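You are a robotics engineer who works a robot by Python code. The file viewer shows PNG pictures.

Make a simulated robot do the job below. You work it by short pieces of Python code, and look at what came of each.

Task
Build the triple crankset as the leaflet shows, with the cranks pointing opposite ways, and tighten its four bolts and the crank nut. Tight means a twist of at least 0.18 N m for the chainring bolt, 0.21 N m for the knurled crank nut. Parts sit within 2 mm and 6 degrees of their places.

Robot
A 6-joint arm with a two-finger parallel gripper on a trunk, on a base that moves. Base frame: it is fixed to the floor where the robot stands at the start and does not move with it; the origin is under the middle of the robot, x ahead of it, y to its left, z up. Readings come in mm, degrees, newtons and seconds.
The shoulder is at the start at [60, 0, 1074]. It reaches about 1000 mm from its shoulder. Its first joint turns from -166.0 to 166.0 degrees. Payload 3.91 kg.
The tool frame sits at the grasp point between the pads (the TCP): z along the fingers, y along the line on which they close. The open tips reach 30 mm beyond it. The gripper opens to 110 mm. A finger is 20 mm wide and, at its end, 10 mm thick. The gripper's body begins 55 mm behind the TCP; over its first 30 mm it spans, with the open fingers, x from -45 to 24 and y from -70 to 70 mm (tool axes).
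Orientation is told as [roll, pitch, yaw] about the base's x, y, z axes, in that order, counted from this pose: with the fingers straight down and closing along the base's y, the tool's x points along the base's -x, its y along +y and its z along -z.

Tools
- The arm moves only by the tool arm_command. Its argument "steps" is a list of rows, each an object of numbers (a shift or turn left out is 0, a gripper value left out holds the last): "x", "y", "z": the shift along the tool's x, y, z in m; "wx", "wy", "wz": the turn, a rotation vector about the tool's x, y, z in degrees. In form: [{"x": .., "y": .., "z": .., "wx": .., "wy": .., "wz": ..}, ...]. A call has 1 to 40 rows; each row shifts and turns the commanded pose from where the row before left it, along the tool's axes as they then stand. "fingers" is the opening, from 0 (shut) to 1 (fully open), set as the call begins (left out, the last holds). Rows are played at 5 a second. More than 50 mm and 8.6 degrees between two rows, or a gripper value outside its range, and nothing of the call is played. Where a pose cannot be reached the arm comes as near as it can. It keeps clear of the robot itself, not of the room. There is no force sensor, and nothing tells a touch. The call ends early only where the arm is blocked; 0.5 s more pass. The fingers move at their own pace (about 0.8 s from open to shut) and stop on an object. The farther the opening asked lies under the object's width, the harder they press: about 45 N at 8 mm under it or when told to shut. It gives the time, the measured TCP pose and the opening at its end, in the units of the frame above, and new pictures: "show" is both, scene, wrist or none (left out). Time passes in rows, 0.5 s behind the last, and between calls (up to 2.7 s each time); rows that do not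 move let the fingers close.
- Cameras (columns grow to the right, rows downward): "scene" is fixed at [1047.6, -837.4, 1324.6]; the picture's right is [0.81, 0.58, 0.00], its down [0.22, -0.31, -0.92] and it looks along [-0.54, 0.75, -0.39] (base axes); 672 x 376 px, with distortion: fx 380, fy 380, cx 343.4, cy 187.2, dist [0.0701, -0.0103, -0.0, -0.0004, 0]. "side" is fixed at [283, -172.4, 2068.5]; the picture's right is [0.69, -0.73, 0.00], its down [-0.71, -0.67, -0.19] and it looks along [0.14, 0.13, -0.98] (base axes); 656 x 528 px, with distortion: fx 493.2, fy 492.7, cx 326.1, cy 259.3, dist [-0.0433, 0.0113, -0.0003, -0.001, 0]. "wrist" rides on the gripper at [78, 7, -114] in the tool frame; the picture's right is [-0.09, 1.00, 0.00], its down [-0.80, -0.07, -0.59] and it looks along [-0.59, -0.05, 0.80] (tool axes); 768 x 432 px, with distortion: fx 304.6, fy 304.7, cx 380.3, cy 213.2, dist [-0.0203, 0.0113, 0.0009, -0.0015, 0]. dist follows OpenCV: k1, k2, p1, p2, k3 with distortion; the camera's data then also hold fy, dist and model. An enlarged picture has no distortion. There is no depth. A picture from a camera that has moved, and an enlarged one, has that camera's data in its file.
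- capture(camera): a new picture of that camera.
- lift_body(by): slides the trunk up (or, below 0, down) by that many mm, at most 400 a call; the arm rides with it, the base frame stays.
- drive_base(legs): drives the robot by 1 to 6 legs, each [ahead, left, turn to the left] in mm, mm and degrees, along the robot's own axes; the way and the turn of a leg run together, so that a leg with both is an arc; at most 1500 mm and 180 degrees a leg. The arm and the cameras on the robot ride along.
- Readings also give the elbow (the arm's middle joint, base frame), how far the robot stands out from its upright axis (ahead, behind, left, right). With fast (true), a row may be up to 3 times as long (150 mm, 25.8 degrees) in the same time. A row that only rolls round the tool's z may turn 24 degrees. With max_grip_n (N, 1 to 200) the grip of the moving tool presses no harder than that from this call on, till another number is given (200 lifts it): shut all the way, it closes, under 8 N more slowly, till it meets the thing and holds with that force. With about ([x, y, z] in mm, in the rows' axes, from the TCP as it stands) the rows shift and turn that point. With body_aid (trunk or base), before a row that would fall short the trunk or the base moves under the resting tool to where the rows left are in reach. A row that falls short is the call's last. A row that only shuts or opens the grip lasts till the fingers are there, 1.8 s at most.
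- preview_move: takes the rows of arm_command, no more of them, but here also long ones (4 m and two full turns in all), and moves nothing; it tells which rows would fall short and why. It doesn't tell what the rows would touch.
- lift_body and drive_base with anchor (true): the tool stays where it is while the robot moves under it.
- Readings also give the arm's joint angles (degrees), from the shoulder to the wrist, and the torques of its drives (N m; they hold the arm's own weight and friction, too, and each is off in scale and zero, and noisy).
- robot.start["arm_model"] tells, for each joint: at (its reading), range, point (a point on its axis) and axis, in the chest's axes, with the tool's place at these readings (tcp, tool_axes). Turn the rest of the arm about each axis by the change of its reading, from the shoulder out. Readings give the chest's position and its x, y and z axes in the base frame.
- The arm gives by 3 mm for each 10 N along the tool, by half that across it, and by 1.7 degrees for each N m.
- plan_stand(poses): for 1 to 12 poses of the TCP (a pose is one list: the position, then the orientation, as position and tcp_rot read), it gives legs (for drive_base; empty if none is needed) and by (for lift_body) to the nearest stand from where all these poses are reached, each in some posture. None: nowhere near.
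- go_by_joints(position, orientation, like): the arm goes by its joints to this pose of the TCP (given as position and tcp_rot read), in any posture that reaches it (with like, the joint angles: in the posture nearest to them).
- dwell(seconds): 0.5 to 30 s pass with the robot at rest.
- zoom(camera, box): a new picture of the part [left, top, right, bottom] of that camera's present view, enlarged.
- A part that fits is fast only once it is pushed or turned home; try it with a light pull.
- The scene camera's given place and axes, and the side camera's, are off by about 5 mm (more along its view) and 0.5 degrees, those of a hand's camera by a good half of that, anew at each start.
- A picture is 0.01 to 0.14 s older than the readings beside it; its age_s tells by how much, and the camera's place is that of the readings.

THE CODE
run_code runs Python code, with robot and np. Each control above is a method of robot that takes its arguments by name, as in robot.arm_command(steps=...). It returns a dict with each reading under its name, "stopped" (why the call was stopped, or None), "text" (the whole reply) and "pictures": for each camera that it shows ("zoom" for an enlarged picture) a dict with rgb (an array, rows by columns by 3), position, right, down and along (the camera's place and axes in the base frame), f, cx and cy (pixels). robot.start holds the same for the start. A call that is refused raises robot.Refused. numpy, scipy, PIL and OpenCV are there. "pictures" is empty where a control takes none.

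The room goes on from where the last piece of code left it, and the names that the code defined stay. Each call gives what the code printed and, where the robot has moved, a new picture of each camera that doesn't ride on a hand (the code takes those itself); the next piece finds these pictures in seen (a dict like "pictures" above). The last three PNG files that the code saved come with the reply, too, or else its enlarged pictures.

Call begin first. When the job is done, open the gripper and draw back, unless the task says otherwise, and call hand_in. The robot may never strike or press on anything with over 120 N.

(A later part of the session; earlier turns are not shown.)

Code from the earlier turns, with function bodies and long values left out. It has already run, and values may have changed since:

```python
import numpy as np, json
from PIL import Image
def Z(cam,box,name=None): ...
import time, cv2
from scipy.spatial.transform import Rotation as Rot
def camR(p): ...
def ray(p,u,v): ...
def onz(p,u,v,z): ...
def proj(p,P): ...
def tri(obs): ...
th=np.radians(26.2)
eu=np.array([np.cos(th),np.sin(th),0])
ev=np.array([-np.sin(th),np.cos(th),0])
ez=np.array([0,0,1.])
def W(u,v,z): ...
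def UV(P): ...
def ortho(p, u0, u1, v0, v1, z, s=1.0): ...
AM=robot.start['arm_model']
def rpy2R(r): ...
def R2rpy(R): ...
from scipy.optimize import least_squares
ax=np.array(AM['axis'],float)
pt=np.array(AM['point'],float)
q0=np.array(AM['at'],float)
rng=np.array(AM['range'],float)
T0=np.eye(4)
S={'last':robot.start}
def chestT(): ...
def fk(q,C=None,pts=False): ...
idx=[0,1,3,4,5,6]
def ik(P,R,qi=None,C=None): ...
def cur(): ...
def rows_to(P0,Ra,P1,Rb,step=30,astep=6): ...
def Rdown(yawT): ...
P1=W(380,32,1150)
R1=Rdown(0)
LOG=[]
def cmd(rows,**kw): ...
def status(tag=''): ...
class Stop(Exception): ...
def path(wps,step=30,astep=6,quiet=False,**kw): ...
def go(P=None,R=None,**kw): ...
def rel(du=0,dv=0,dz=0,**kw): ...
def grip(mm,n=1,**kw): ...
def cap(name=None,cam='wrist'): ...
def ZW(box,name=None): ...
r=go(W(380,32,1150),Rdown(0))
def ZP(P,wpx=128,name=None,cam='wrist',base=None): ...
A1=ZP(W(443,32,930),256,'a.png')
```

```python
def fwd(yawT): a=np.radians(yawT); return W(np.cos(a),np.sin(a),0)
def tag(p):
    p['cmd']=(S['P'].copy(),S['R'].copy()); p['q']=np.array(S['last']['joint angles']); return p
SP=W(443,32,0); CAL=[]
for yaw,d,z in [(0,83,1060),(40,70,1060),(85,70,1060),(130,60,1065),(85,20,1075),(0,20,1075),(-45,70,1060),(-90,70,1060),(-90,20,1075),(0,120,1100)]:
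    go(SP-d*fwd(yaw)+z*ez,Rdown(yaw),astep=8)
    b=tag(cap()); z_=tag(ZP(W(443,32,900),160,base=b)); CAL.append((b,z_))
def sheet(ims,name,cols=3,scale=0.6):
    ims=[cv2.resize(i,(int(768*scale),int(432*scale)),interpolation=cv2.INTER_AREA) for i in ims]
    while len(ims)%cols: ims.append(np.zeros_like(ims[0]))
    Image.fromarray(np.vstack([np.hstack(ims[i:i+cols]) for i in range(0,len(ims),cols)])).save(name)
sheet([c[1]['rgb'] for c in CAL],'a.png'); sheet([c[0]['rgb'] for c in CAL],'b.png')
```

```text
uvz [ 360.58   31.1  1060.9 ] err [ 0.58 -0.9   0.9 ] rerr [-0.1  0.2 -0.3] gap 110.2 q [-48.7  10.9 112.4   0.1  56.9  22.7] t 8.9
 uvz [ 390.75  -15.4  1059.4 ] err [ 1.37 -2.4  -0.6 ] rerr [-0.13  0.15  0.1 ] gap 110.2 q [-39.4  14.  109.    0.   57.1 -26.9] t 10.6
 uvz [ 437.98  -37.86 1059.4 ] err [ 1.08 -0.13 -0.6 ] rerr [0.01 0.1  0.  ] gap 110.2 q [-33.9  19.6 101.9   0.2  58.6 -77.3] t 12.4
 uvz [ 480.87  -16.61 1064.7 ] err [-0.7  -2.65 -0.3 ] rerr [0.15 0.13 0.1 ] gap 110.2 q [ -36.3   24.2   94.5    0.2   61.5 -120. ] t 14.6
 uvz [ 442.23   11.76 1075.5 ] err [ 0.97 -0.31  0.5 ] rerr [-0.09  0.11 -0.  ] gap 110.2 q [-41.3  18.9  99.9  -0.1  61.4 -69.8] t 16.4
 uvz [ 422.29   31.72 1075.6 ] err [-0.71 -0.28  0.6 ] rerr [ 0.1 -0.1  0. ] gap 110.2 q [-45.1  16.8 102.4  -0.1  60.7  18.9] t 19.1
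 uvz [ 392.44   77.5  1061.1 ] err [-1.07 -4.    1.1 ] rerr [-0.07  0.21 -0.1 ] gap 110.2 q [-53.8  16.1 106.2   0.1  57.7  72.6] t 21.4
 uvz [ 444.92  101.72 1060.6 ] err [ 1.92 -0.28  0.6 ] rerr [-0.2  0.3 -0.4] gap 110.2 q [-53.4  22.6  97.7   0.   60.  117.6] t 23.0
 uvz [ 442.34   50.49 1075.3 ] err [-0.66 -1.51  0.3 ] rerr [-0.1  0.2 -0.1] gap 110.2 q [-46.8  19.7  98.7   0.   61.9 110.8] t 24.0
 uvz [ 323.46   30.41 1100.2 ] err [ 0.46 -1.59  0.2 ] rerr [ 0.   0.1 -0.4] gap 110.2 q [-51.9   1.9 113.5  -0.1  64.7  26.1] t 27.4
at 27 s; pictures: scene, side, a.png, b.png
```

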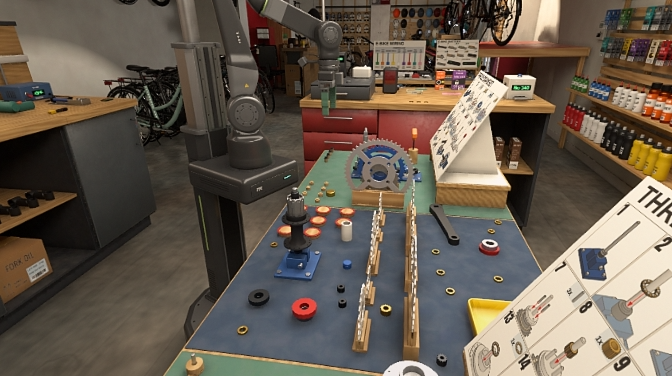

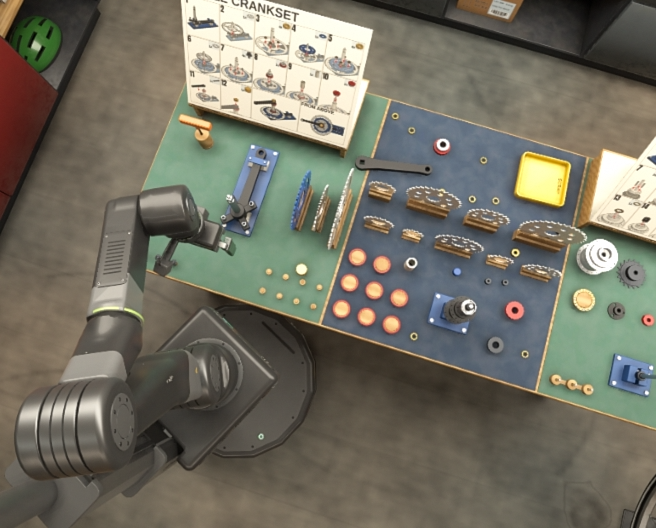

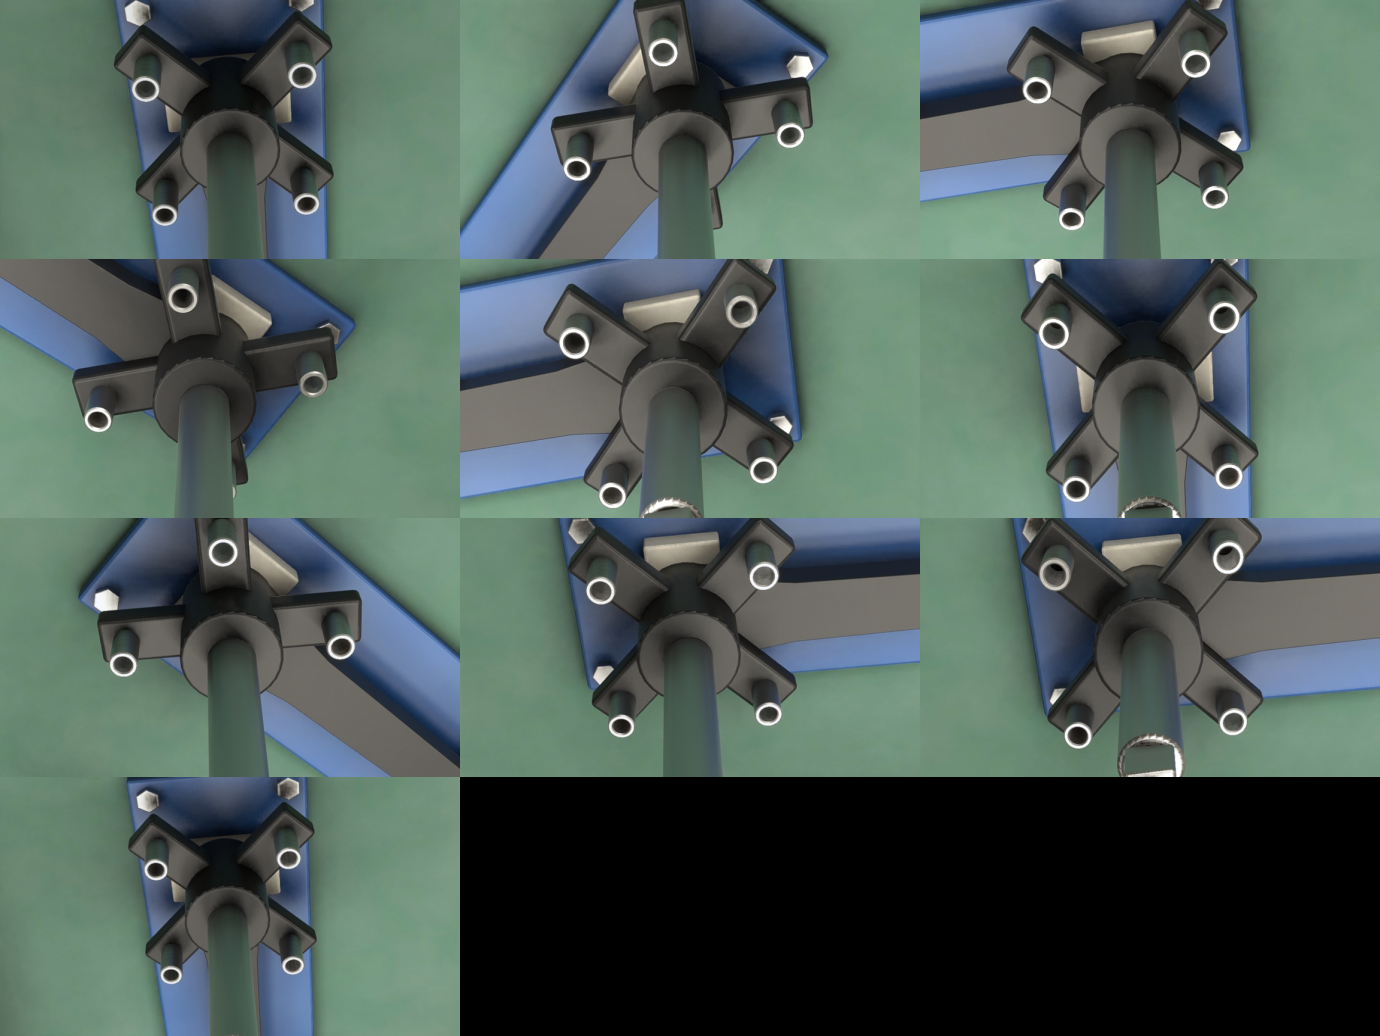

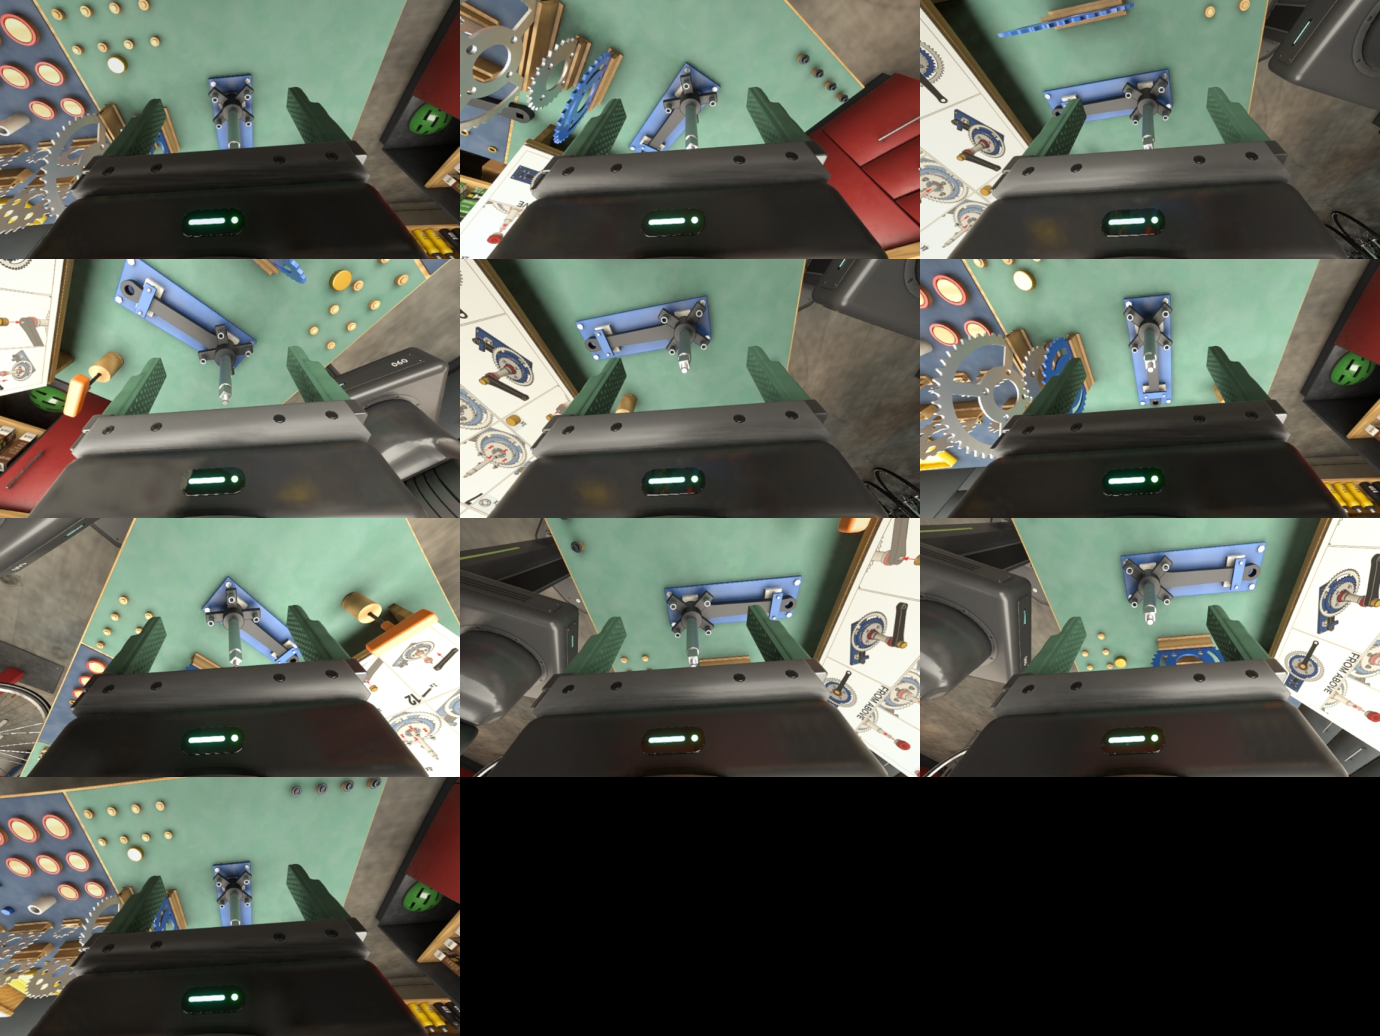

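```python
from scipy.ndimage import map_coordinates, gaussian_filter
def gray(p):
    if 'g' not in p: p['g']=gaussian_filter(p['rgb'].astype(np.float32).mean(2),0.7)
    return p['g']
def ring_center(p,u,v,rmin,rmax,it=3):
    g=gray(p)
    for _ in range(it):
        a=np.linspace(0,2*np.pi,48,endpoint=False); rr=np.arange(rmin,rmax,0.25); pts=[]
        for t in a:
            pr=map_coordinates(g,[v+rr*np.sin(t),u+rr*np.cos(t)],order=1)
            w=np.clip(pr-(pr.max()*0.65+0.35*pr.min()),0,None); r=(w*rr).sum()/w.sum(); pts.append([u+r*np.cos(t),v+r*np.sin(t)])
        (u,v),(d1,d2),_a=cv2.fitEllipse(np.array(pts,np.float32))
    return u,v,d1,d2
sh=[[(145,89),(302,75),(164,214),(306,203)],[(663,52),(790,134),(577,168)],[(1037,89),(1196,63),(1071,218),(1214,197)],
[(182,297),(313,383),(98,418)],[(574,343),(741,311),(612,494),(763,470)],[(1054,333),(1224,317),(1076,488),(1229,475)],
[(223,552),(341,646),(123,664)],[(600,590),(763,575),(621,725),(768,713)],[(1055,572),(1228,557),(1078,735),(1233,721)],[(156,869),(289,858),(171,974),(293,964)]]
OBS=[]
for i,l in enumerate(sh):
    p=CAL[i][1]
    for (x,y) in l:
        u=(x-(i%3)*460)/0.6; v=(y-(i//3)*259)/0.6
        u,v,d1,d2=ring_center(p,u,v,6,30)
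        P=UV(onz(p,u,v,912)); k=(P[0]>443)*2+(P[1]>32)
        OBS.append((i,k,u,v)); 
for k in range(4):
    P,e=tri([(CAL[i][1],u,v) for i,kk,u,v in OBS if kk==k]); print(k,UV(P),e)
# nominal hand-eye
Xs=[]
for b,z_ in CAL:
    P,R=b['tcp']; Xs.append((R.T@(b['position']-P),R.T@camR(b)))
tN=np.mean([x[0] for x in Xs],0); RN=Rot.from_matrix([x[1] for x in Xs]).mean().as_matrix(); print(tN,np.std([x[0] for x in Xs],0)); print(np.round(RN,4).tolist())
print([ (z_['f'],z_['cx'],z_['cy'],z_['rgb'].shape, np.abs(camR(z_)-camR(b)).max()) for b,z_ in CAL[:3]])
```

```text
0 [419.62   6.39 908.37] [1.9, 2.09, 3.7, 5.65, 3.36, 2.2, 2.94, 4.12, 3.72, 2.34]
1 [419.18  59.15 908.23] [1.36, 2.26, 4.13, 4.11, 1.87, 2.68, 3.9, 3.54, 1.73]
2 [473.12   6.38 908.93] [1.9, 1.72, 3.29, 5.56, 3.14, 2.23, 4.34, 4.08, 2.48]
3 [472.7   59.81 908.42] [2.01, 3.83, 5.83, 3.61, 2.49, 2.99, 3.89, 3.7, 2.35]
[  78.56    7.22 -113.08] [1.04 1.25 0.52]
[[-0.0883, -0.8009, -0.5922], [0.9961, -0.0709, -0.0526], [0.0001, -0.5946, 0.804]]
[(1457.4, 346.4, 372.4, (435, 768, 3), np.float64(0.0)), (1457.4, 351.0, 420.5, (435, 768, 3), np.float64(0.0)), (1457.4, 351.0, 410.7, (435, 768, 3), np.float64(0.0))]
at 27 s; pictures: none, as the robot has not moved
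```

```python
tN=np.array([78,7,-114.])
def tool_from_cam(p):
    R=camR(p)@RN.T; R=Rot.from_matrix(R).as_matrix(); return np.array(p['position'])-R@tN,R
def withpose(p,P,R,X):
    q=dict(p); Rc=R@Rot.from_rotvec(X[3:6]).as_matrix()@RN
    q['position']=P+R@(tN+X[:3]); q['right'],q['down'],q['along']=Rc.T; return q
def src_fk(p): T=fk(p['q']); return T[:3,3],T[:3,:3]
for nm,src in [('cam',tool_from_cam),('tcp',lambda p:p['tcp']),('cmd',lambda p:p['cmd']),('fk',src_fk)]:
    poses=[src(c[1]) for c in CAL]
    def f(x):
        X=x[:6];pts=x[6:].reshape(4,3);o=[]
        for i,k,u,v in OBS:
            q=withpose(CAL[i][1],*poses[i],X); o+=list((proj(q,pts[k])[0]-[u,v])/5.2)
        return np.r_[o,X[:3]/3*0.3,X[3:]/0.005*0.3]
    s=least_squares(f,np.r_[np.zeros(6),np.array([W(419,6,908),W(419,59,908),W(473,6,908),W(473,59,908)]).ravel()])
    print(nm,'rms mm',np.sqrt(np.mean(s.fun[:-6]**2)).round(3),s.x[:3],np.degrees(s.x[3:6])); print(np.array([UV(P) for P in s.x[6:].reshape(4,3)]).ravel())
    print(np.array([np.mean([s.fun[2*j:2*j+2] for j,o in enumerate(OBS) if o[0]==i],0) for i in range(10)]).T)
for b,z_ in CAL:
    P,R=tool_from_cam(z_);Pb,Rb=tool_from_cam(b); print(UV(P-z_['cmd'][0]),UV(Pb-P),UV(z_['tcp'][0]-z_['cmd'][0]),UV(src_fk(z_)[0]-z_['cmd'][0]),UV(np.degrees(Rot.from_matrix(R@z_['cmd'][1].T).as_rotvec())))
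```

```text
cam rms mm 0.49 [ 2.7   3.52 -0.07] [-0.03 -0.16 -0.06]
[419.17   7.57 904.48 418.95  61.61 904.58 473.25   7.66 904.89 473.1   61.87 904.85]
[[-0.23 -0.27  0.39  1.02 -0.51  0.3  -0.52  0.13 -0.09 -0.15]
 [-0.69  0.1   0.8  -0.31 -0.11  0.3   0.83 -0.87 -0.15  0.27]]
tcp rms mm 0.674 [2.6  2.8  0.42] [-0.09  0.02 -0.32]
[419.65   7.38 903.87 419.35  61.72 903.72 473.98   7.95 903.84 473.41  62.14 904.19]
[[ 0.08  0.88  0.25 -1.1   0.63 -1.01  1.44 -1.27  0.43 -0.02]
 [ 0.1   0.73 -0.87  0.2  -0.52  0.58 -0.37  0.08  0.12  0.07]]
cmd rms mm 0.359 [2.07 2.6  0.  ] [-0.25 -0.07  0.12]
[419.91   9.2  905.16 419.9   63.2  905.13 473.87   9.19 905.6  473.92  63.31 905.49]
[[ 0.53 -0.18 -0.05  0.37 -0.03  0.5  -0.75  0.03 -0.43 -0.13]
 [ 0.29  0.22 -0.29 -0.4   0.04  0.    0.66 -0.51  0.07  0.04]]
fk rms mm 0.293 [ 0.05  3.23 -2.34] [-0.11  0.16  0.06]
[417.15   6.64 910.73 417.16  60.05 910.69 470.38   6.68 910.89 470.42  60.06 910.88]
[[ 0.09 -0.15  0.37  0.   -0.22 -0.23 -0.44  0.12  0.43 -0.12]
 [ 0.24 -0.2   0.08 -0.3   0.67 -0.44 -0.09  0.19 -0.17 -0.13]]
[ 0.52 -0.87  0.53] [0. 0. 0.] [ 0.58 -0.9   0.9 ] [-1.5  -2.35  0.98] [ 0.06  0.19 -0.31]
[ 0.58 -1.17 -1.41] [0. 0. 0.] [ 1.37 -2.4  -0.6 ] [-1.35 -2.19  0.1 ] [-0.1   0.21  0.12]
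[ 0.1  -2.66 -1.64] [0. 0. 0.] [ 1.08 -0.13 -0.6 ] [-2.16 -2.71 -0.3 ] [0.06 0.08 0.  ]
[ 0.74 -1.69 -0.46] [0. 0. 0.] [-0.7  -2.65 -0.3 ] [-3.2  -2.71 -0.43] [ 0.16  0.2  -0.  ]
[-0.99 -1.25 -0.01] [0. 0. 0.] [ 0.97 -0.31  0.5 ] [-2.72 -2.67 -0.32] [-0.07  0.06 -0.06]
[-1.21 -1.26 -0.78] [0. 0. 0.] [-0.71 -0.28  0.6 ] [-2.85 -2.27  0.75] [-0.06 -0.08 -0.01]
[-0.63 -2.02 -0.98] [0. 0. 0.] [-1.07 -4.    1.1 ] [-2.41 -4.54  1.13] [ 0.02  0.18 -0.04]
[ 0.1  -1.39 -0.05] [0. 0. 0.] [ 1.92 -0.28  0.6 ] [-2.24 -2.61  0.28] [-0.08  0.32 -0.39]
[-0.64 -1.5  -0.72] [0. 0. 0.] [-0.66 -1.51  0.3 ] [-3.29 -3.03  0.33] [-0.11  0.2  -0.05]
[-0.85 -0.74 -0.95] [0. 0. 0.] [ 0.46 -1.59  0.2 ] [-1.36 -2.04  0.75] [-0.09  0.05 -0.37]
at 27 s; pictures: none, as the robot has not moved
```

```python
def Rt(yaw,tilt=0,roll=0): return Rdown(yaw)@Rot.from_euler('y',-tilt,degrees=True).as_matrix()@Rot.from_euler('x',roll,degrees=True).as_matrix()
def lookpose(T,R,dist,px=(384,140)):
    d=np.array([(px[0]-380.3)/304.6,(px[1]-213.2)/304.7,1]); d/=np.linalg.norm(d)
    C=T-dist*(R@RN@d); return C-R@tN,R
def check(wps,step=30,astep=6,verbose=False):
    P,R=S['P'],S['R'];q=np.array(S['last']['joint angles']);okk=True
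    for P1,R1 in wps:
        R1=R if R1 is None else R1; P1=P if P1 is None else P1
        rv=Rot.from_matrix(R.T@R1).as_rotvec(); n=int(max(1,np.ceil(np.linalg.norm(P1-P)/60),np.ceil(np.degrees(np.linalg.norm(rv))/10)))
        mj=0;bad=False
        for i in range(1,n+1):
            qn,ok=ik(P+(P1-P)*i/n,R@Rot.from_rotvec(rv*i/n).as_matrix(),q); mj=max(mj,np.abs(qn-q).max()); q=qn; bad|=not ok
        T,pp=fk(q,pts=True)
        print('BAD' if bad else 'ok ',UV(P1),'q',q[idx].round(0),'maxstep',round(mj),'wrist',UV(pp[5]).round(0),'elb',UV(pp[3]).round(0)); okk&=not bad
        P,R=P1,R1
    return okk
T=W(446,36,905)
views=[lookpose(T,Rt(0,-25),330),lookpose(T,Rt(0,0,25),330),lookpose(T,Rt(0,0,-20),340),lookpose(T,Rt(-45,0),330,(620,100)),lookpose(T,Rt(-45,0),340,(160,90)),lookpose(T,Rt(-90,20),300),lookpose(T,Rt(-90,45),280),lookpose(T,Rt(-60,40),280)]
check(views)
```

```text
ok  [ 480.33   36.52 1098.42] q [-40.  33.  76.   6.  94.  13.] maxstep 13 wrist [ 567.   37. 1284.] elb [ 242.   21. 1460.]
ok  [ 395.37  116.68 1076.8 ] q [-69.  24. 100. -19.  74.  51.] maxstep 11 wrist [ 395.  203. 1263.] elb [ 146.   58. 1488.]
ok  [ 391.47  -31.37 1092.26] q [-24.  13. 102.  22.  67. -11.] maxstep 15 wrist [ 392. -101. 1285.] elb [  99.  -29. 1504.]
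ok  [ 298.74  -93.37 1046.16] q [-26.   5. 122.  -0.  53.  45.] maxstep 12 wrist [ 299.  -93. 1251.] elb [  40.  -27. 1506.]
ok  [ 596.13  151.55 1064.42] q [-51.  41.  68.  -0.  71.  70.] maxstep 10 wrist [ 596.  152. 1269.] elb [ 273.   75. 1432.]
ok  [ 445.83  128.06 1044.09] q [-64.  30.  95. -17.  68. 136.] maxstep 14 wrist [ 446.  198. 1237.] elb [ 190.   79. 1470.]
ok  [445.38 159.68 984.65] q [-73.  47.  90. -30.  80. 152.] maxstep 6 wrist [ 445.  305. 1130.] elb [ 244.  175. 1405.]
ok  [387.33 136.38 995.12] q [-79.  34. 114. -44.  59. 145.] maxstep 6 wrist [ 321.  251. 1152.] elb [ 171.  129. 1459.]
at 27 s; pictures: none, as the robot has not moved
```

```python
for j,(P,R) in enumerate(views):
    if j==4: go(W(440,30,1110))
    go(P,R,astep=8)
    b=tag(cap()); z_=tag(ZP(W(446,36,905),160,base=b)); CAL.append((b,z_))
    if j==6: side1=tag(ZP(W(446,36,935),330,'b.png',base=b))
sheet([c[1]['rgb'] for c in CAL[10:]],'a.png')
```

```text
uvz [ 479.69   35.12 1099.2 ] err [-0.64 -1.39  0.78] rerr [ 0.27  0.2  -0.43] gap 110.2 q [-40.1  33.1  76.8   6.1  94.6  13.2] t 29.9
 uvz [ 395.11  114.41 1076.6 ] err [-0.26 -2.27 -0.2 ] rerr [-0.   0.  -0.3] gap 110.2 q [-68.3  23.2 100.8 -18.9  74.2  50.5] t 32.0
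 uvz [ 393.27  -32.47 1094.1 ] err [ 1.8  -1.1   1.84] rerr [ 0.3  0.2 -0. ] gap 110.2 q [-23.3  12.8 101.7  21.9  68.2 -11.5] t 33.7
 uvz [ 298.58  -93.09 1047.3 ] err [-0.16  0.28  1.14] rerr [ 0.07  0.35 -0.2 ] gap 110.2 q [-25.9   4.9 121.8   0.   53.6  44.9] t 36.3
 uvz [ 441.1    27.59 1111.7 ] err [ 1.1  -2.41  1.7 ] rerr [ 0.07  0.35 -0.2 ] gap 110.2 q [-43.6  16.2  96.3   0.1  67.7  62.6] t 38.7
 uvz [ 595.47  148.11 1064.7 ] err [-0.65 -3.44  0.28] rerr [ 0.07  0.35 -0.2 ] gap 110.2 q [-50.7  40.4  68.3   0.1  71.6  69.6] t 40.7
 uvz [ 443.56  126.35 1045.9 ] err [-2.28 -1.71  1.81] rerr [ 0.   -0.19  0.27] gap 110.2 q [-63.9  29.4  96.2 -17.1  67.6 136. ] t 42.6
 uvz [444.65 157.57 983.7 ] err [-0.72 -2.11 -0.95] rerr [ 0.1   0.07 -0.07] gap 110.2 q [-72.7  46.1  91.3 -29.6  79.8 151.8] t 43.9
 uvz [386.16 136.09 996.5 ] err [-1.17 -0.29  1.38] rerr [-0.17 -0.1  -0.2 ] gap 110.2 q [-79.2  33.  114.7 -43.5  59.2 145.2] t 45.8
at 46 s; pictures: scene, side, b.png, a.png
```

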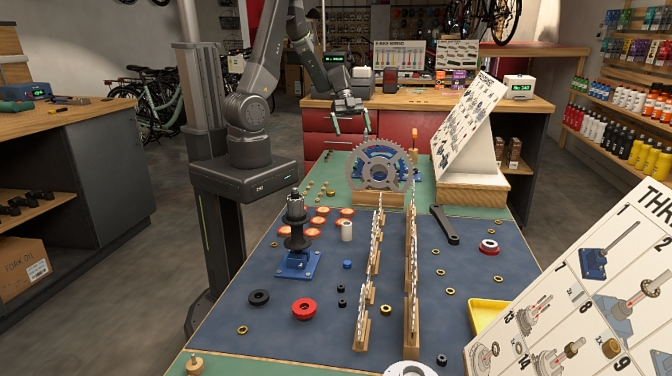

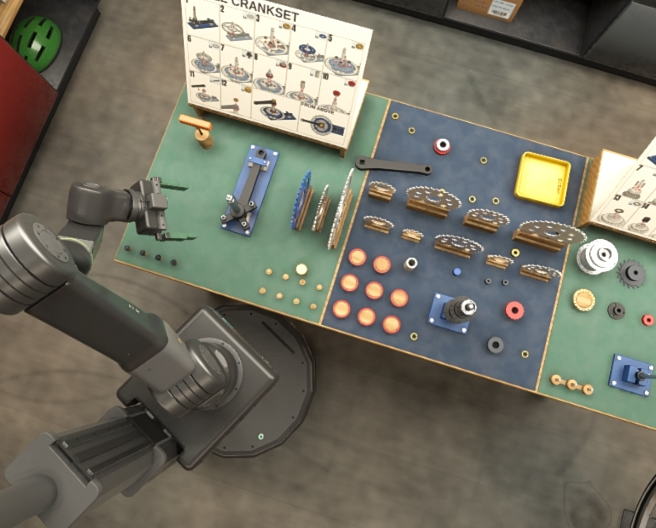

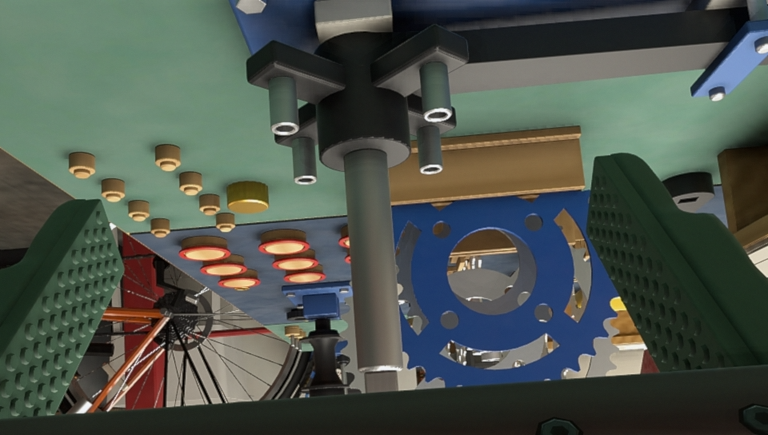

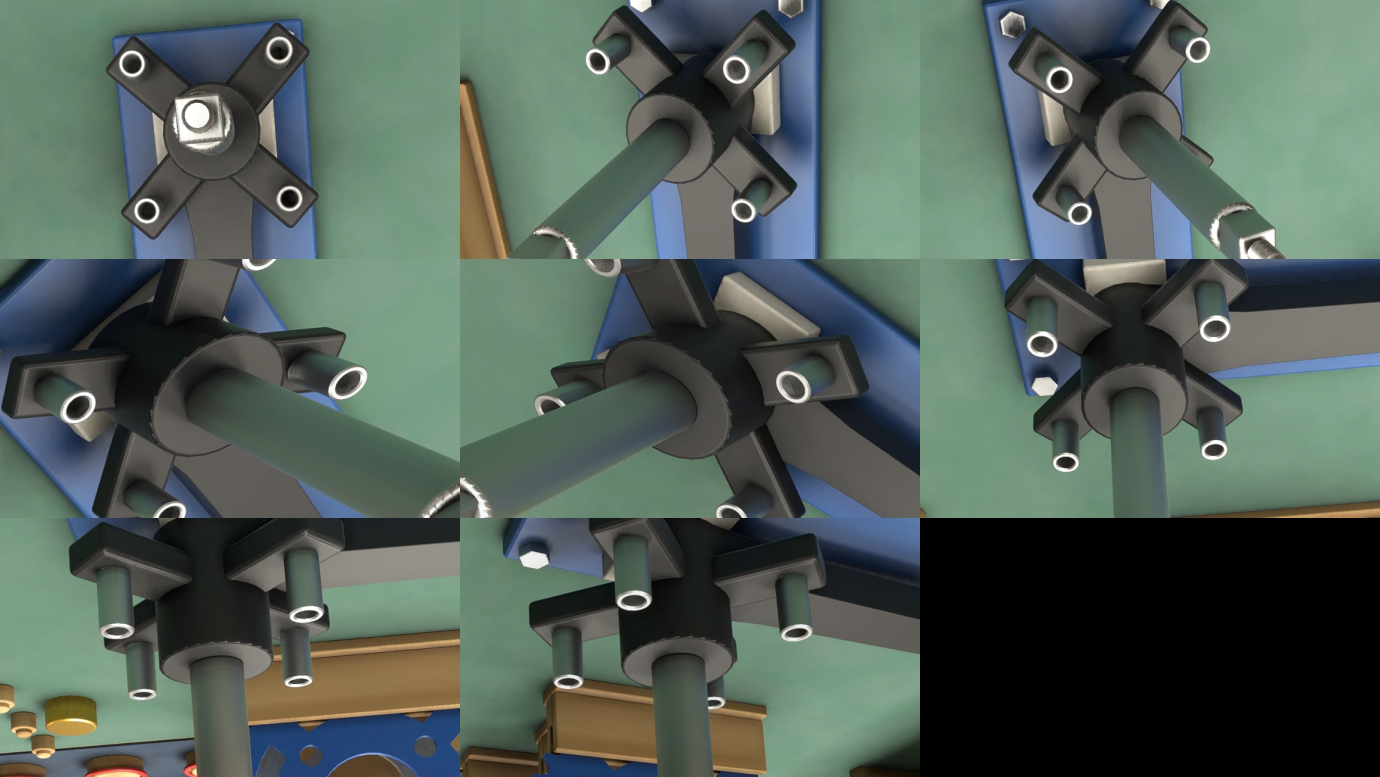

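```python
def rect(p,C,half,res=0.1,e1=None,e2=None,key='rgb'):
    e1=-ev if e1 is None else e1; e2=-eu if e2 is None else e2
    hx,hy=(half,half) if np.isscalar(half) else half
    a=np.arange(-int(round(hx/res)),int(round(hx/res))+1)*res; b=np.arange(-int(round(hy/res)),int(round(hy/res))+1)*res
    A,B=np.meshgrid(a,b); P=np.array(C)+A[...,None]*e1+B[...,None]*e2
    q=proj(p,P.reshape(-1,3)).reshape(A.shape+(2,)).astype(np.float32)
    return cv2.remap(p[key],q[...,0],q[...,1],cv2.INTER_CUBIC)
def find_annulus(p,C,ri,ro,search=3,res=0.1,e1=None,e2=None,chan=None,margin=0.8):
    e1=-ev if e1 is None else e1; e2=-eu if e2 is None else e2
    h=ro+margin; im=rect(p,C,h+search,res,e1,e2).astype(np.float32); g=im.mean(2) if chan is None else chan(im)
    n=int(round(h/res)); a=np.arange(-n,n+1)*res; rr=np.hypot(*np.meshgrid(a,a))
    t=np.clip((ro-rr)/0.25+0.5,0,1)*np.clip((rr-ri)/0.25+0.5,0,1); m=((rr<h)&(rr>ri-margin)).astype(np.float32)
    sc=cv2.matchTemplate(g.astype(np.float32),t.astype(np.float32),cv2.TM_CCOEFF_NORMED,mask=m); sc=np.nan_to_num(sc,nan=-1,posinf=-1,neginf=-1)
    j,i=np.unravel_index(sc.argmax(),sc.shape); c=(sc.shape[0]-1)/2
    def sub(v,k): return k if k in(0,len(v)-1) else k+0.5*(v[k-1]-v[k+1])/(v[k-1]-2*v[k]+v[k+1]+1e-12)
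    return np.array(C)+(sub(sc[j],i)-c)*res*e1+(sub(sc[:,i],j)-c)*res*e2, float(sc.max())
X=np.array([2.3,2.9,0,0,0,0.])
POST=np.array([W(420,9.2,905.2),W(420,63.2,905.2),W(474,9.2,905.2),W(474,63.2,905.2)])
def collect():
    O=[]
    for i,(b,p) in enumerate(CAL):
        q=withpose(p,*p['cmd'],X)
        for k in range(4):
            C,sc=find_annulus(q,POST[k],3.2,4.75,search=5)
            uv=proj(q,C)[0]
            if sc>0.8 and 25<uv[0]<743 and 22<uv[1]<413: O.append((i,k,*uv))
    return O
OBS=collect(); print(len(OBS),[sum(o[0]==i for o in OBS) for i in range(18)])
def sq(c):
    a=c[4]+np.radians([225,135,315,45]); return np.array([W(c[0]+c[3]*np.cos(t),c[1]+c[3]*np.sin(t),c[2]) for t in a])
res={}
for nm,src in [('cam',tool_from_cam),('cmd',lambda p:p['cmd']),('fk',src_fk)]:
    poses=[src(c[1]) for c in CAL]
    def f(x):
        Xx=x[:6];pts=sq(x[6:]);o=[]
        for i,k,u,v in OBS:
            q=withpose(CAL[i][1],*poses[i],Xx); o+=list((proj(q,pts[k])[0]-[u,v])/5.2)
        return np.r_[o,Xx[:3]/3*0.3,Xx[3:]/0.005*0.3]
    s=least_squares(f,np.r_[np.zeros(6),447,36,905,38,0]); res[nm]=s.x
    print(nm,'rms mm',np.sqrt(np.mean(s.fun[:-6]**2)).round(3),s.x[:3],np.degrees(s.x[3:6]),s.x[6:10],np.degrees(s.x[10]))
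    print(np.array([np.mean([s.fun[2*j:2*j+2] for j,o in enumerate(OBS) if o[0]==i] or [[0,0]],0) for i in range(18)]).T)
```

```text
44 [2, 3, 3, 2, 4, 2, 3, 4, 4, 3, 4, 3, 3, 1, 1, 2, 0, 0]
cam rms mm 0.541 [ 1.33  1.49 -1.6 ] [-0.49 -0.06 -0.  ] [445.99  34.59 907.73  37.99] 0.08948247519548806
[[-0.36 -0.27  0.45  1.11 -0.65 -0.04 -0.73 -0.09 -0.54 -0.43  0.74  0.36  0.27 -0.42  0.15  1.1   0.    0.  ]
 [-0.51  0.17  0.94 -0.27 -0.35 -0.02  0.96 -0.66 -0.26  0.52 -0.13 -0.63  0.17  0.38  0.43  0.05  0.    0.  ]]
cmd rms mm 0.602 [ 5.01 -0.46  0.68] [-0.73 -0.6  -0.17] [446.96  36.08 904.67  38.4 ] 0.1579494698831409
[[ 0.51 -0.26 -0.11  0.46  0.04  0.55 -0.82  0.06 -0.28 -0.66  0.84  0.15  0.83  0.1  -0.62 -1.19  0.    0.  ]
 [ 0.2  -0.01 -0.62 -0.82 -0.13  0.01  0.61 -0.6   0.22 -0.55  0.05  0.08  1.84 -0.62 -0.09 -0.09  0.    0.  ]]
fk rms mm 0.319 [-0.72  1.49 -1.96] [-0.47  0.42  0.05] [446.25  34.24 908.33  37.82] -0.0699306842861698
[[ 0.22 -0.04  0.42  0.05 -0.22 -0.16 -0.39  0.16  0.39 -0.22  0.16 -0.47 -0.17  0.7   0.26 -0.38  0.    0.  ]
 [ 0.15 -0.27 -0.   -0.52  0.79 -0.37 -0.2   0.08 -0.08 -0.04  0.24 -0.5  -0.13  0.35  0.27  0.04  0.    0.  ]]
at 46 s; pictures: none, as the robot has not moved
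```

```python
X=np.array([1.3,1.8,-1.5,*np.radians([-0.45,0,0])]); POST=sq(np.array([446.1,34.5,907.8,38,0]))
ims=[]
for i in [0,5,10,11,12,15,16,17]:
    p=CAL[i][1]; q=withpose(p,*tool_from_cam(p),X); ims.append(np.vstack([rect(q,POST[k],8,0.1) for k in range(4)]))
Image.fromarray(np.hstack(ims)).save('a.png')
p=CAL[10][1]; q=withpose(p,*tool_from_cam(p),X)
C,sc=find_annulus(q,POST[0],3.2,4.75); g=rect(q,C,7,0.1).mean(2); print(sc,g[70,::2].round(0))
```

```text
0.8610439300537109 [ 36.  35.  33.  30.  39.  53.  55.  56.  55.  61.  75. 106. 175. 253. 254. 254. 255. 175. 111.  58.  31.  34.  34.  31.  29.  30.  30.  31.  30.
  30.  30.  30.  30.  30.  31.  32.  25.  29.  32.  36.  35.  36.  38.  42.  46.  49.  52.  54.  57.  55.  63.  74.  91. 177. 255. 255. 255. 248.
 173. 120.  90.  78.  78.  79.  80.  79.  78.  80.  81.  79.  75.]
at 46 s; pictures: a.png
```

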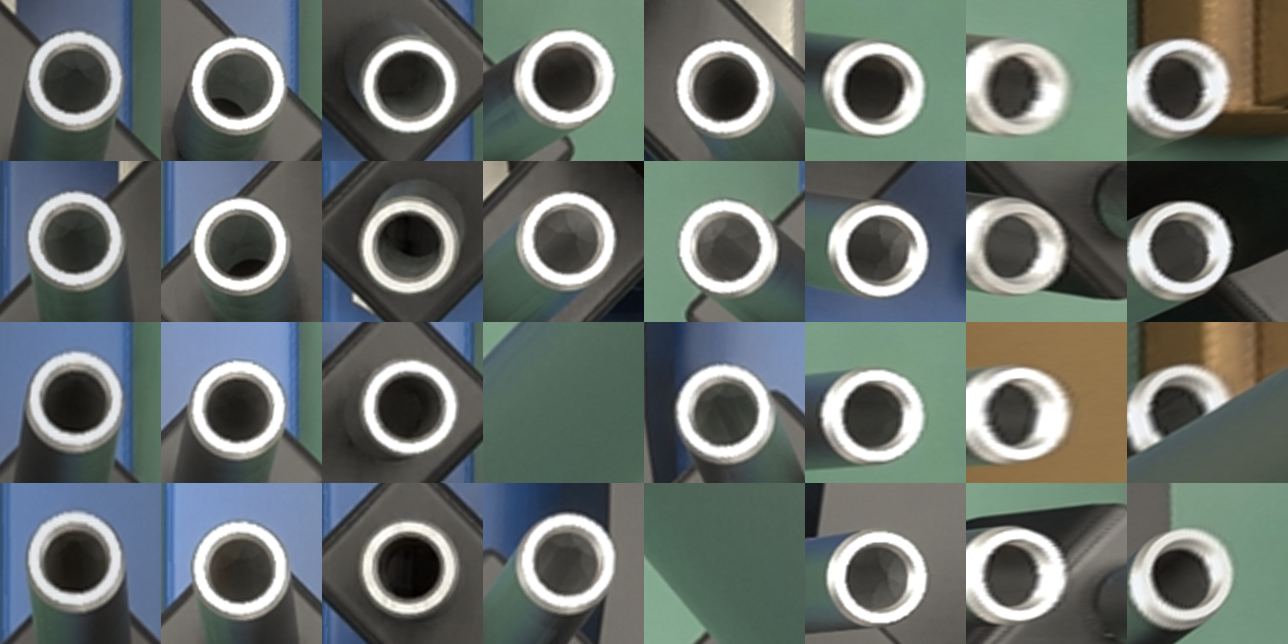

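```python
def collect():
    O=[]
    for i,(b,p) in enumerate(CAL):
        q=withpose(p,*tool_from_cam(p),X)
        for k in range(4):
            C,sc=find_annulus(q,POST[k],3.55,4.65,search=4)
            uv=proj(q,C)[0]
            if sc>0.6 and 25<uv[0]<743 and 22<uv[1]<413 and not (i==17 and k==2): O.append((i,k,*uv))
    return O
OBS=collect(); print(len(OBS),[sum(o[0]==i for o in OBS) for i in range(18)])
def avgpose(p):
    P1,R1=tool_from_cam(p);P2,R2=p['tcp']; return (P1*0.6+P2*0.4),Rot.from_matrix([R1,R2]).mean().as_matrix()
for nm,src in [('cam',tool_from_cam),('avg',avgpose),('cmd',lambda p:p['cmd']),('fk',src_fk)]:
    poses=[src(c[1]) for c in CAL]
    def f(x):
        Xx=x[:6];pts=sq(x[6:]);o=[]
        for i,k,u,v in OBS:
            q=withpose(CAL[i][1],*poses[i],Xx); o+=list((proj(q,pts[k])[0]-[u,v])/5.2)
        return np.r_[o,Xx[:3]/3*0.6,Xx[3:]/0.005*0.6]
    s=least_squares(f,np.r_[np.zeros(6),447,36,905,38,0]); res[nm]=s.x
    print(nm,'rms mm',np.sqrt(np.mean(s.fun[:-6]**2)).round(3),s.x[:3],np.degrees(s.x[3:6]),s.x[6:10],np.degrees(s.x[10]))
    print(np.array([np.mean([s.fun[2*j:2*j+2] for j,o in enumerate(OBS) if o[0]==i] or [[0,0]],0) for i in range(18)]).T)
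# fingers in the picture
go(W(350,130,1080),Rt(-20))
F={}
for g in (110,60,20,0):
    grip(g); F[g]=tag(ZW([240,110,528,272]))
sheet([F[g]['rgb'] for g in F],'a.png',2,0.9)
```

```text
59 [4, 3, 4, 3, 4, 4, 3, 4, 4, 4, 4, 3, 3, 2, 1, 4, 2, 3]
cam rms mm 0.548 [ 0.69  2.52 -1.  ] [-0.32  0.04  0.05] [445.95  34.67 907.28  37.89] 0.005389703779890438
[[-0.35 -0.31  0.37  0.97 -0.73 -0.06 -0.78 -0.19 -0.65 -0.33  0.81  0.64  0.11 -0.22  0.17  0.89  0.76 -0.58]
 [-0.59  0.15  0.91 -0.17 -0.39 -0.11  0.88 -0.78 -0.45  0.56  0.11 -0.63  0.15  0.13  0.35 -0.21  0.29  0.51]]
avg rms mm 0.345 [ 1.2   2.12 -0.88] [-0.36 -0.02  0.  ] [446.18  34.68 907.35  37.96] 0.06829319376553031
[[-0.04  0.3   0.44  0.26 -0.21 -0.53  0.21 -0.56 -0.27 -0.16  0.31  0.32 -0.03 -0.    0.4   0.3   0.39 -0.4 ]
 [-0.32  0.35  0.17 -0.06 -0.64 -0.02  0.34 -0.45 -0.36  0.36  0.26  0.02  0.31  0.21  0.03 -0.4   0.65  0.34]]
cmd rms mm 0.591 [ 3.68  0.59 -0.55] [-0.51 -0.33 -0.16] [446.97  36.06 905.69  38.37] 0.20559233599104762
[[ 0.32 -0.32 -0.14  0.5   0.06  0.53 -0.81  0.13 -0.16 -0.6   0.91 -0.05  1.15  0.19 -0.23 -1.01 -0.39 -0.24]
 [ 0.15  0.05 -0.61 -0.74 -0.15  0.07  0.71 -0.52  0.24 -0.26 -0.05  0.26  1.99 -0.42 -0.26  0.05 -0.95  0.23]]
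fk rms mm 0.314 [ 0.06  1.24 -1.72] [-0.52  0.27  0.06] [446.3   34.28 908.49  37.85] -0.04894896958686179
[[ 0.22 -0.05  0.39  0.01 -0.27 -0.17 -0.3   0.27  0.49 -0.22  0.18 -0.41 -0.22  0.48  0.39 -0.28 -0.28 -0.17]
 [ 0.15 -0.25 -0.02 -0.42  0.8  -0.31 -0.2   0.01 -0.14 -0.15  0.27 -0.49 -0.15  0.43  0.46  0.05  0.5  -0.26]]
 uvz [ 350.56  129.2  1081.  ] err [ 0.56 -0.8   1.  ] rerr [ 0.19 -0.07 -0.3 ] gap 110.2 q [-64.8  11.5 107.4   0.2  60.9  58.7] t 48.3
gap 110.2
gap 60.3
gap 20.4
gap 0.1
at 52 s; pictures: scene, side, a.png
```

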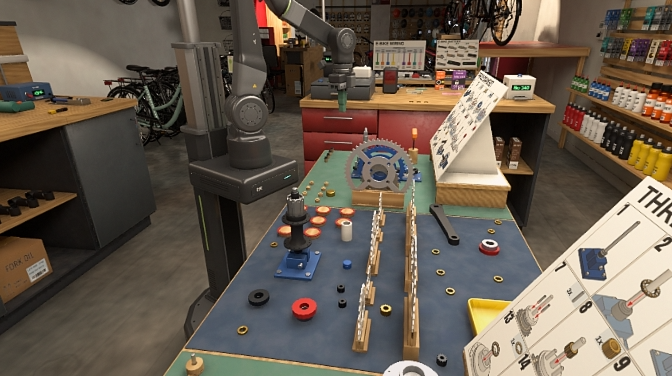

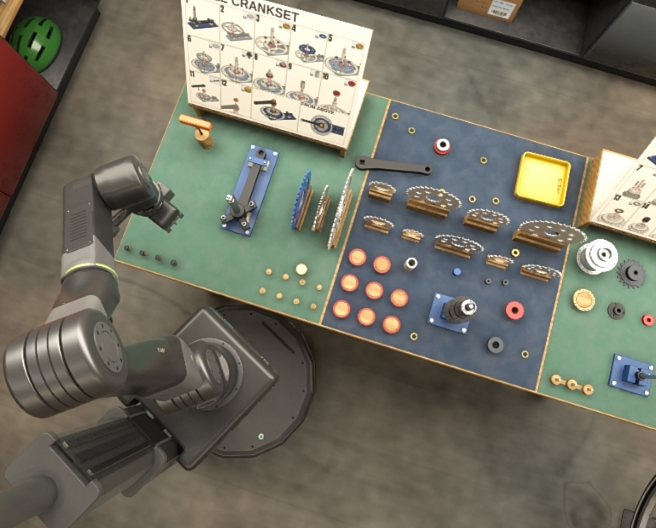

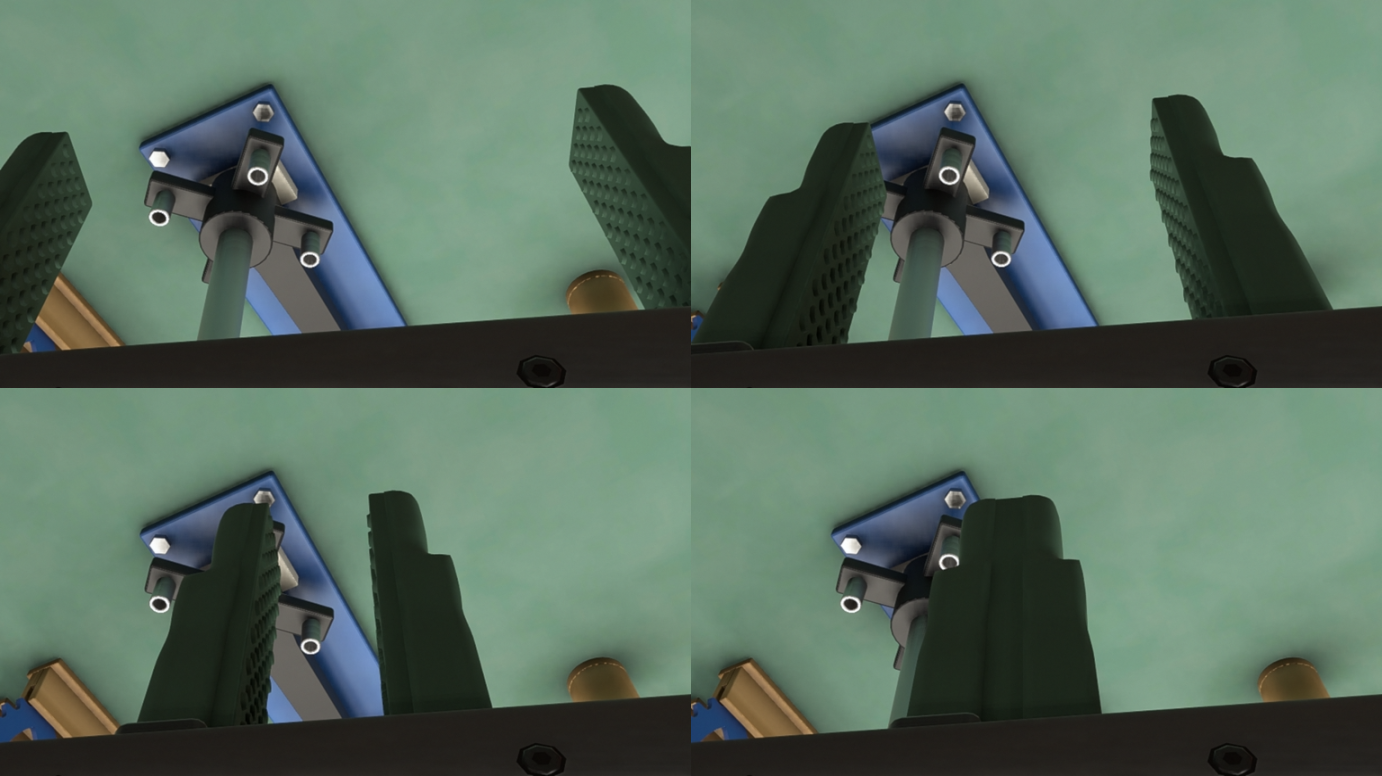

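```python
X=res['avg'][:6].copy()
def toolcam(p): return withpose(p,np.zeros(3),np.eye(3),X)
def wcam(p): return withpose(p,*avgpose(p),X)
def crop(p,uv,h=40,s=5,marks=[]):
    u,v=uv; M=np.array([[s,0,-(u-h)*s],[0,s,-(v-h)*s]],float)
    im=cv2.warpAffine(p['rgb'],M,(2*h*s,2*h*s),flags=cv2.INTER_CUBIC)
    im=np.clip(255*(im/255.)**0.6,0,255).astype(np.uint8)
    for m in marks:
        x,y=M@np.r_[m,1]; cv2.drawMarker(im,(int(round(x)),int(round(y))),(255,0,0),cv2.MARKER_CROSS,12,1)
    return im
ims=[]
for g,gg in ((110,110.2),(60,60.3)):
    q=toolcam(F[g]); row=[]
    for sy in(-1,1):
        m=proj(q,[[10,sy*gg/2,30],[-10,sy*gg/2,30],[10,sy*(gg/2+10),30]]); row.append(crop(q,m[:2].mean(0),60,4,m))
    ims.append(np.hstack(row))
Image.fromarray(np.vstack(ims)).save('a.png')
FC=W(446.2,34.7,0); POST=sq(np.array([446.2,34.7,907.4,38,0]))
# side view rectified on plane through spindle and through near posts
q=wcam(side1)
def gridim(q,C,half,res,e1,e2,stepmm=10):
    im=rect(q,C,half,res,e1,e2).copy(); hx,hy=(half,half) if np.isscalar(half) else half
    c1=C@e1; c2=C@e2; s1=1;s2=1
    for t in np.arange(np.ceil((c1-hx)/stepmm)*stepmm,c1+hx,stepmm):
        x=int(round((t-c1+hx)/res)); ov=im.copy(); cv2.line(ov,(x,0),(x,im.shape[0]),(255,255,0),1); im=cv2.addWeighted(im,0.7,ov,0.3,0); cv2.putText(im,'%d'%abs(t),(x+1,10),0,0.33,(255,255,0),1)
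    for t in np.arange(np.ceil((c2-hy)/stepmm)*stepmm,c2+hy,stepmm):
        y=int(round((t-c2+hy)/res)); ov=im.copy(); cv2.line(ov,(0,y),(im.shape[1],y),(255,255,0),1); im=cv2.addWeighted(im,0.7,ov,0.3,0); cv2.putText(im,'%d'%abs(t),(0,y-1),0,0.33,(255,255,0),1)
    return im
a=gridim(q,W(446.2,34.7,935),(50,90),0.2,-eu,-ez); b=gridim(wcam(CAL[16][1]),W(446.2,61.6,935),(50,90),0.2,-eu,-ez); c=gridim(wcam(CAL[12][1]),W(446.2,34.7,935),(50,90),0.2,-eu,-ez)
Image.fromarray(np.hstack([a,b])).save('b.png')
```

```text
at 52 s; pictures: a.png, b.png
```

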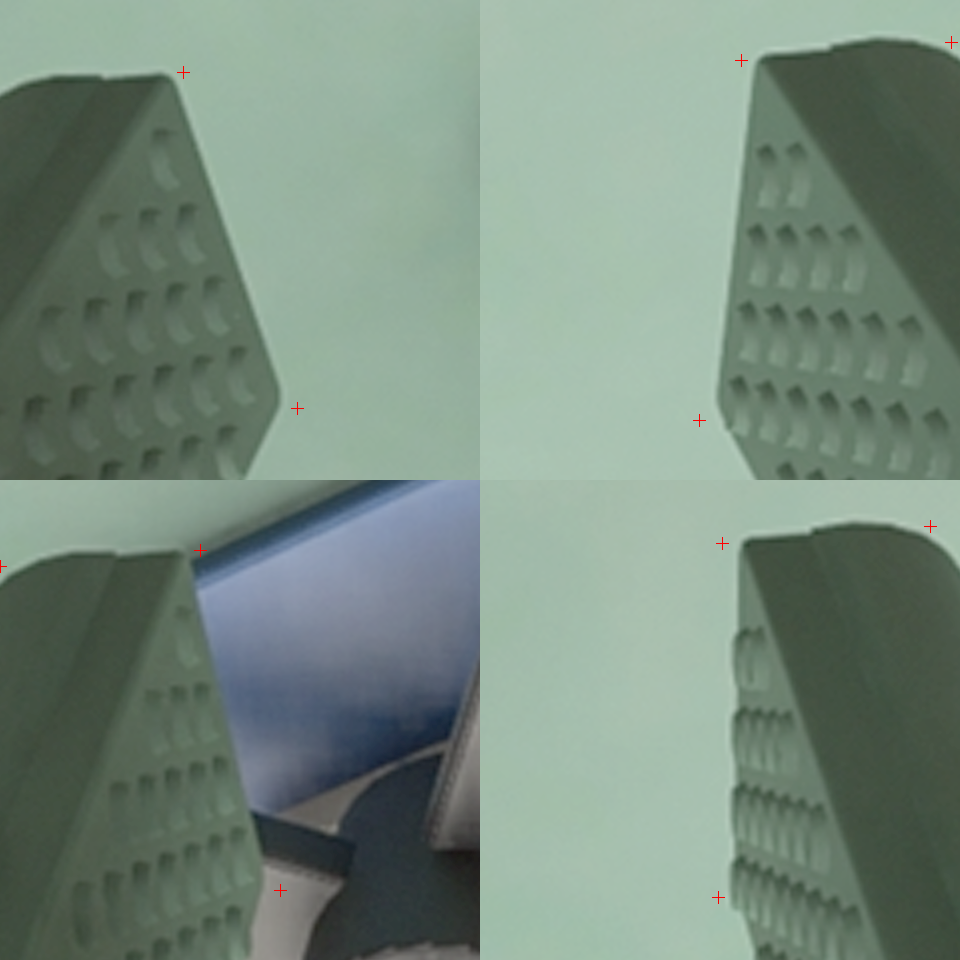

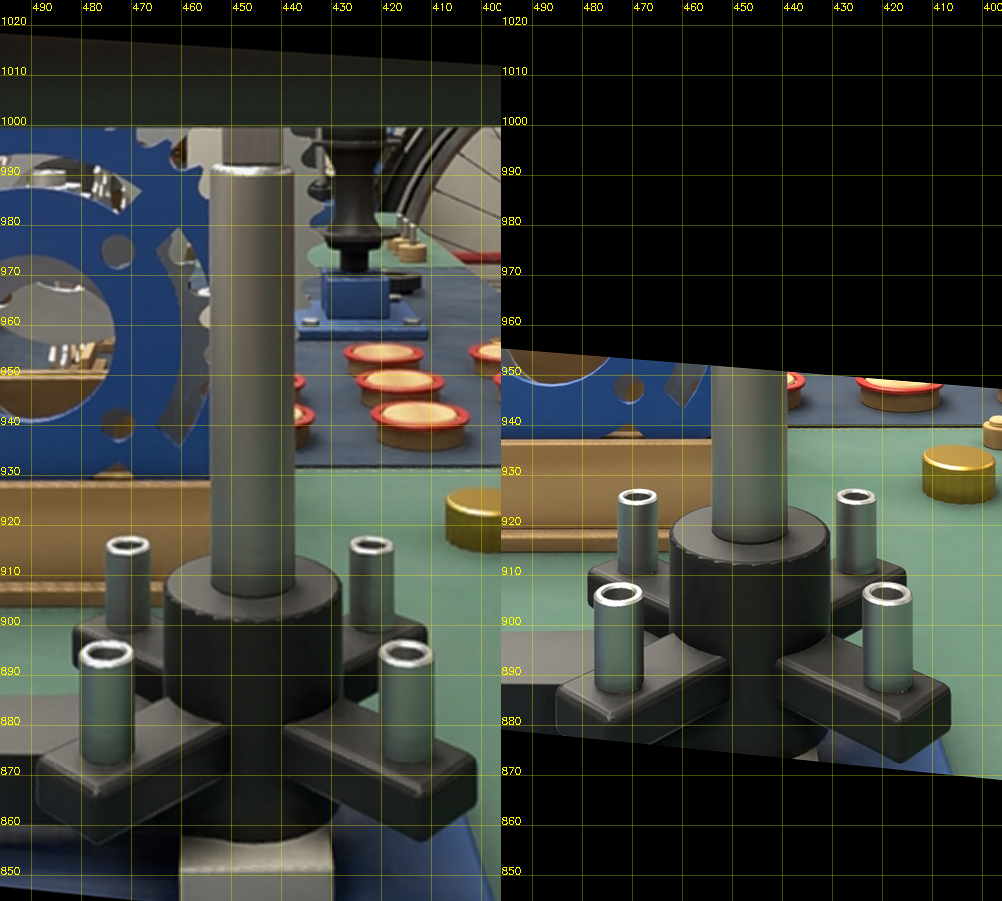

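```python
grip(110)
va=lookpose(W(515,-110,950),Rt(-90,20),300,(384,120))
vb=lookpose(W(515,-160,930),Rt(-25,10),330,(384,120))
vc=lookpose(W(515,-160,930),Rt(0,-10),380,(384,130))
vd=lookpose(W(515,-210,980),Rt(70,15),380,(384,120))
check([va,(W(400,0,1120),Rt(-50,10)),vb,vc,(W(400,-250,1150),Rt(30,0)),vd])
```

```text
gap 109.7
ok  [ 513.38  -31.66 1101.14] q [-42.  27.  90. -21.  70. 114.] maxstep 8 wrist [ 513.   39. 1294.] elb [ 199.   14. 1480.]
ok  [ 400.   -0. 1120.] q [-47.   8. 107. -11.  62.  75.] maxstep 8 wrist [ 377.   27. 1322.] elb [  63.  -23. 1506.]
ok  [ 455.04 -133.23 1118.56] q [-22.  15.  98.  -4.  58.  23.] maxstep 18 wrist [ 423. -118. 1320.] elb [ 114.  -31. 1502.]
ok  [ 498.3  -159.27 1176.89] q [-18.  26.  73.  -1.  91.  -8.] maxstep 9 wrist [ 534. -159. 1379.] elb [ 198.  -47. 1482.]
ok  [ 400. -250. 1150.] q [ -2.  16.  89.  -0.  74. -54.] maxstep 13 wrist [ 400. -250. 1355.] elb [ 121.  -56. 1500.]
ok  [ 477.5  -313.55 1203.34] q [   7.   29.   62.   15.   92. -103.] maxstep 11 wrist [ 459. -363. 1401.] elb [ 192. -116. 1474.]
at 53 s; pictures: scene, side
```

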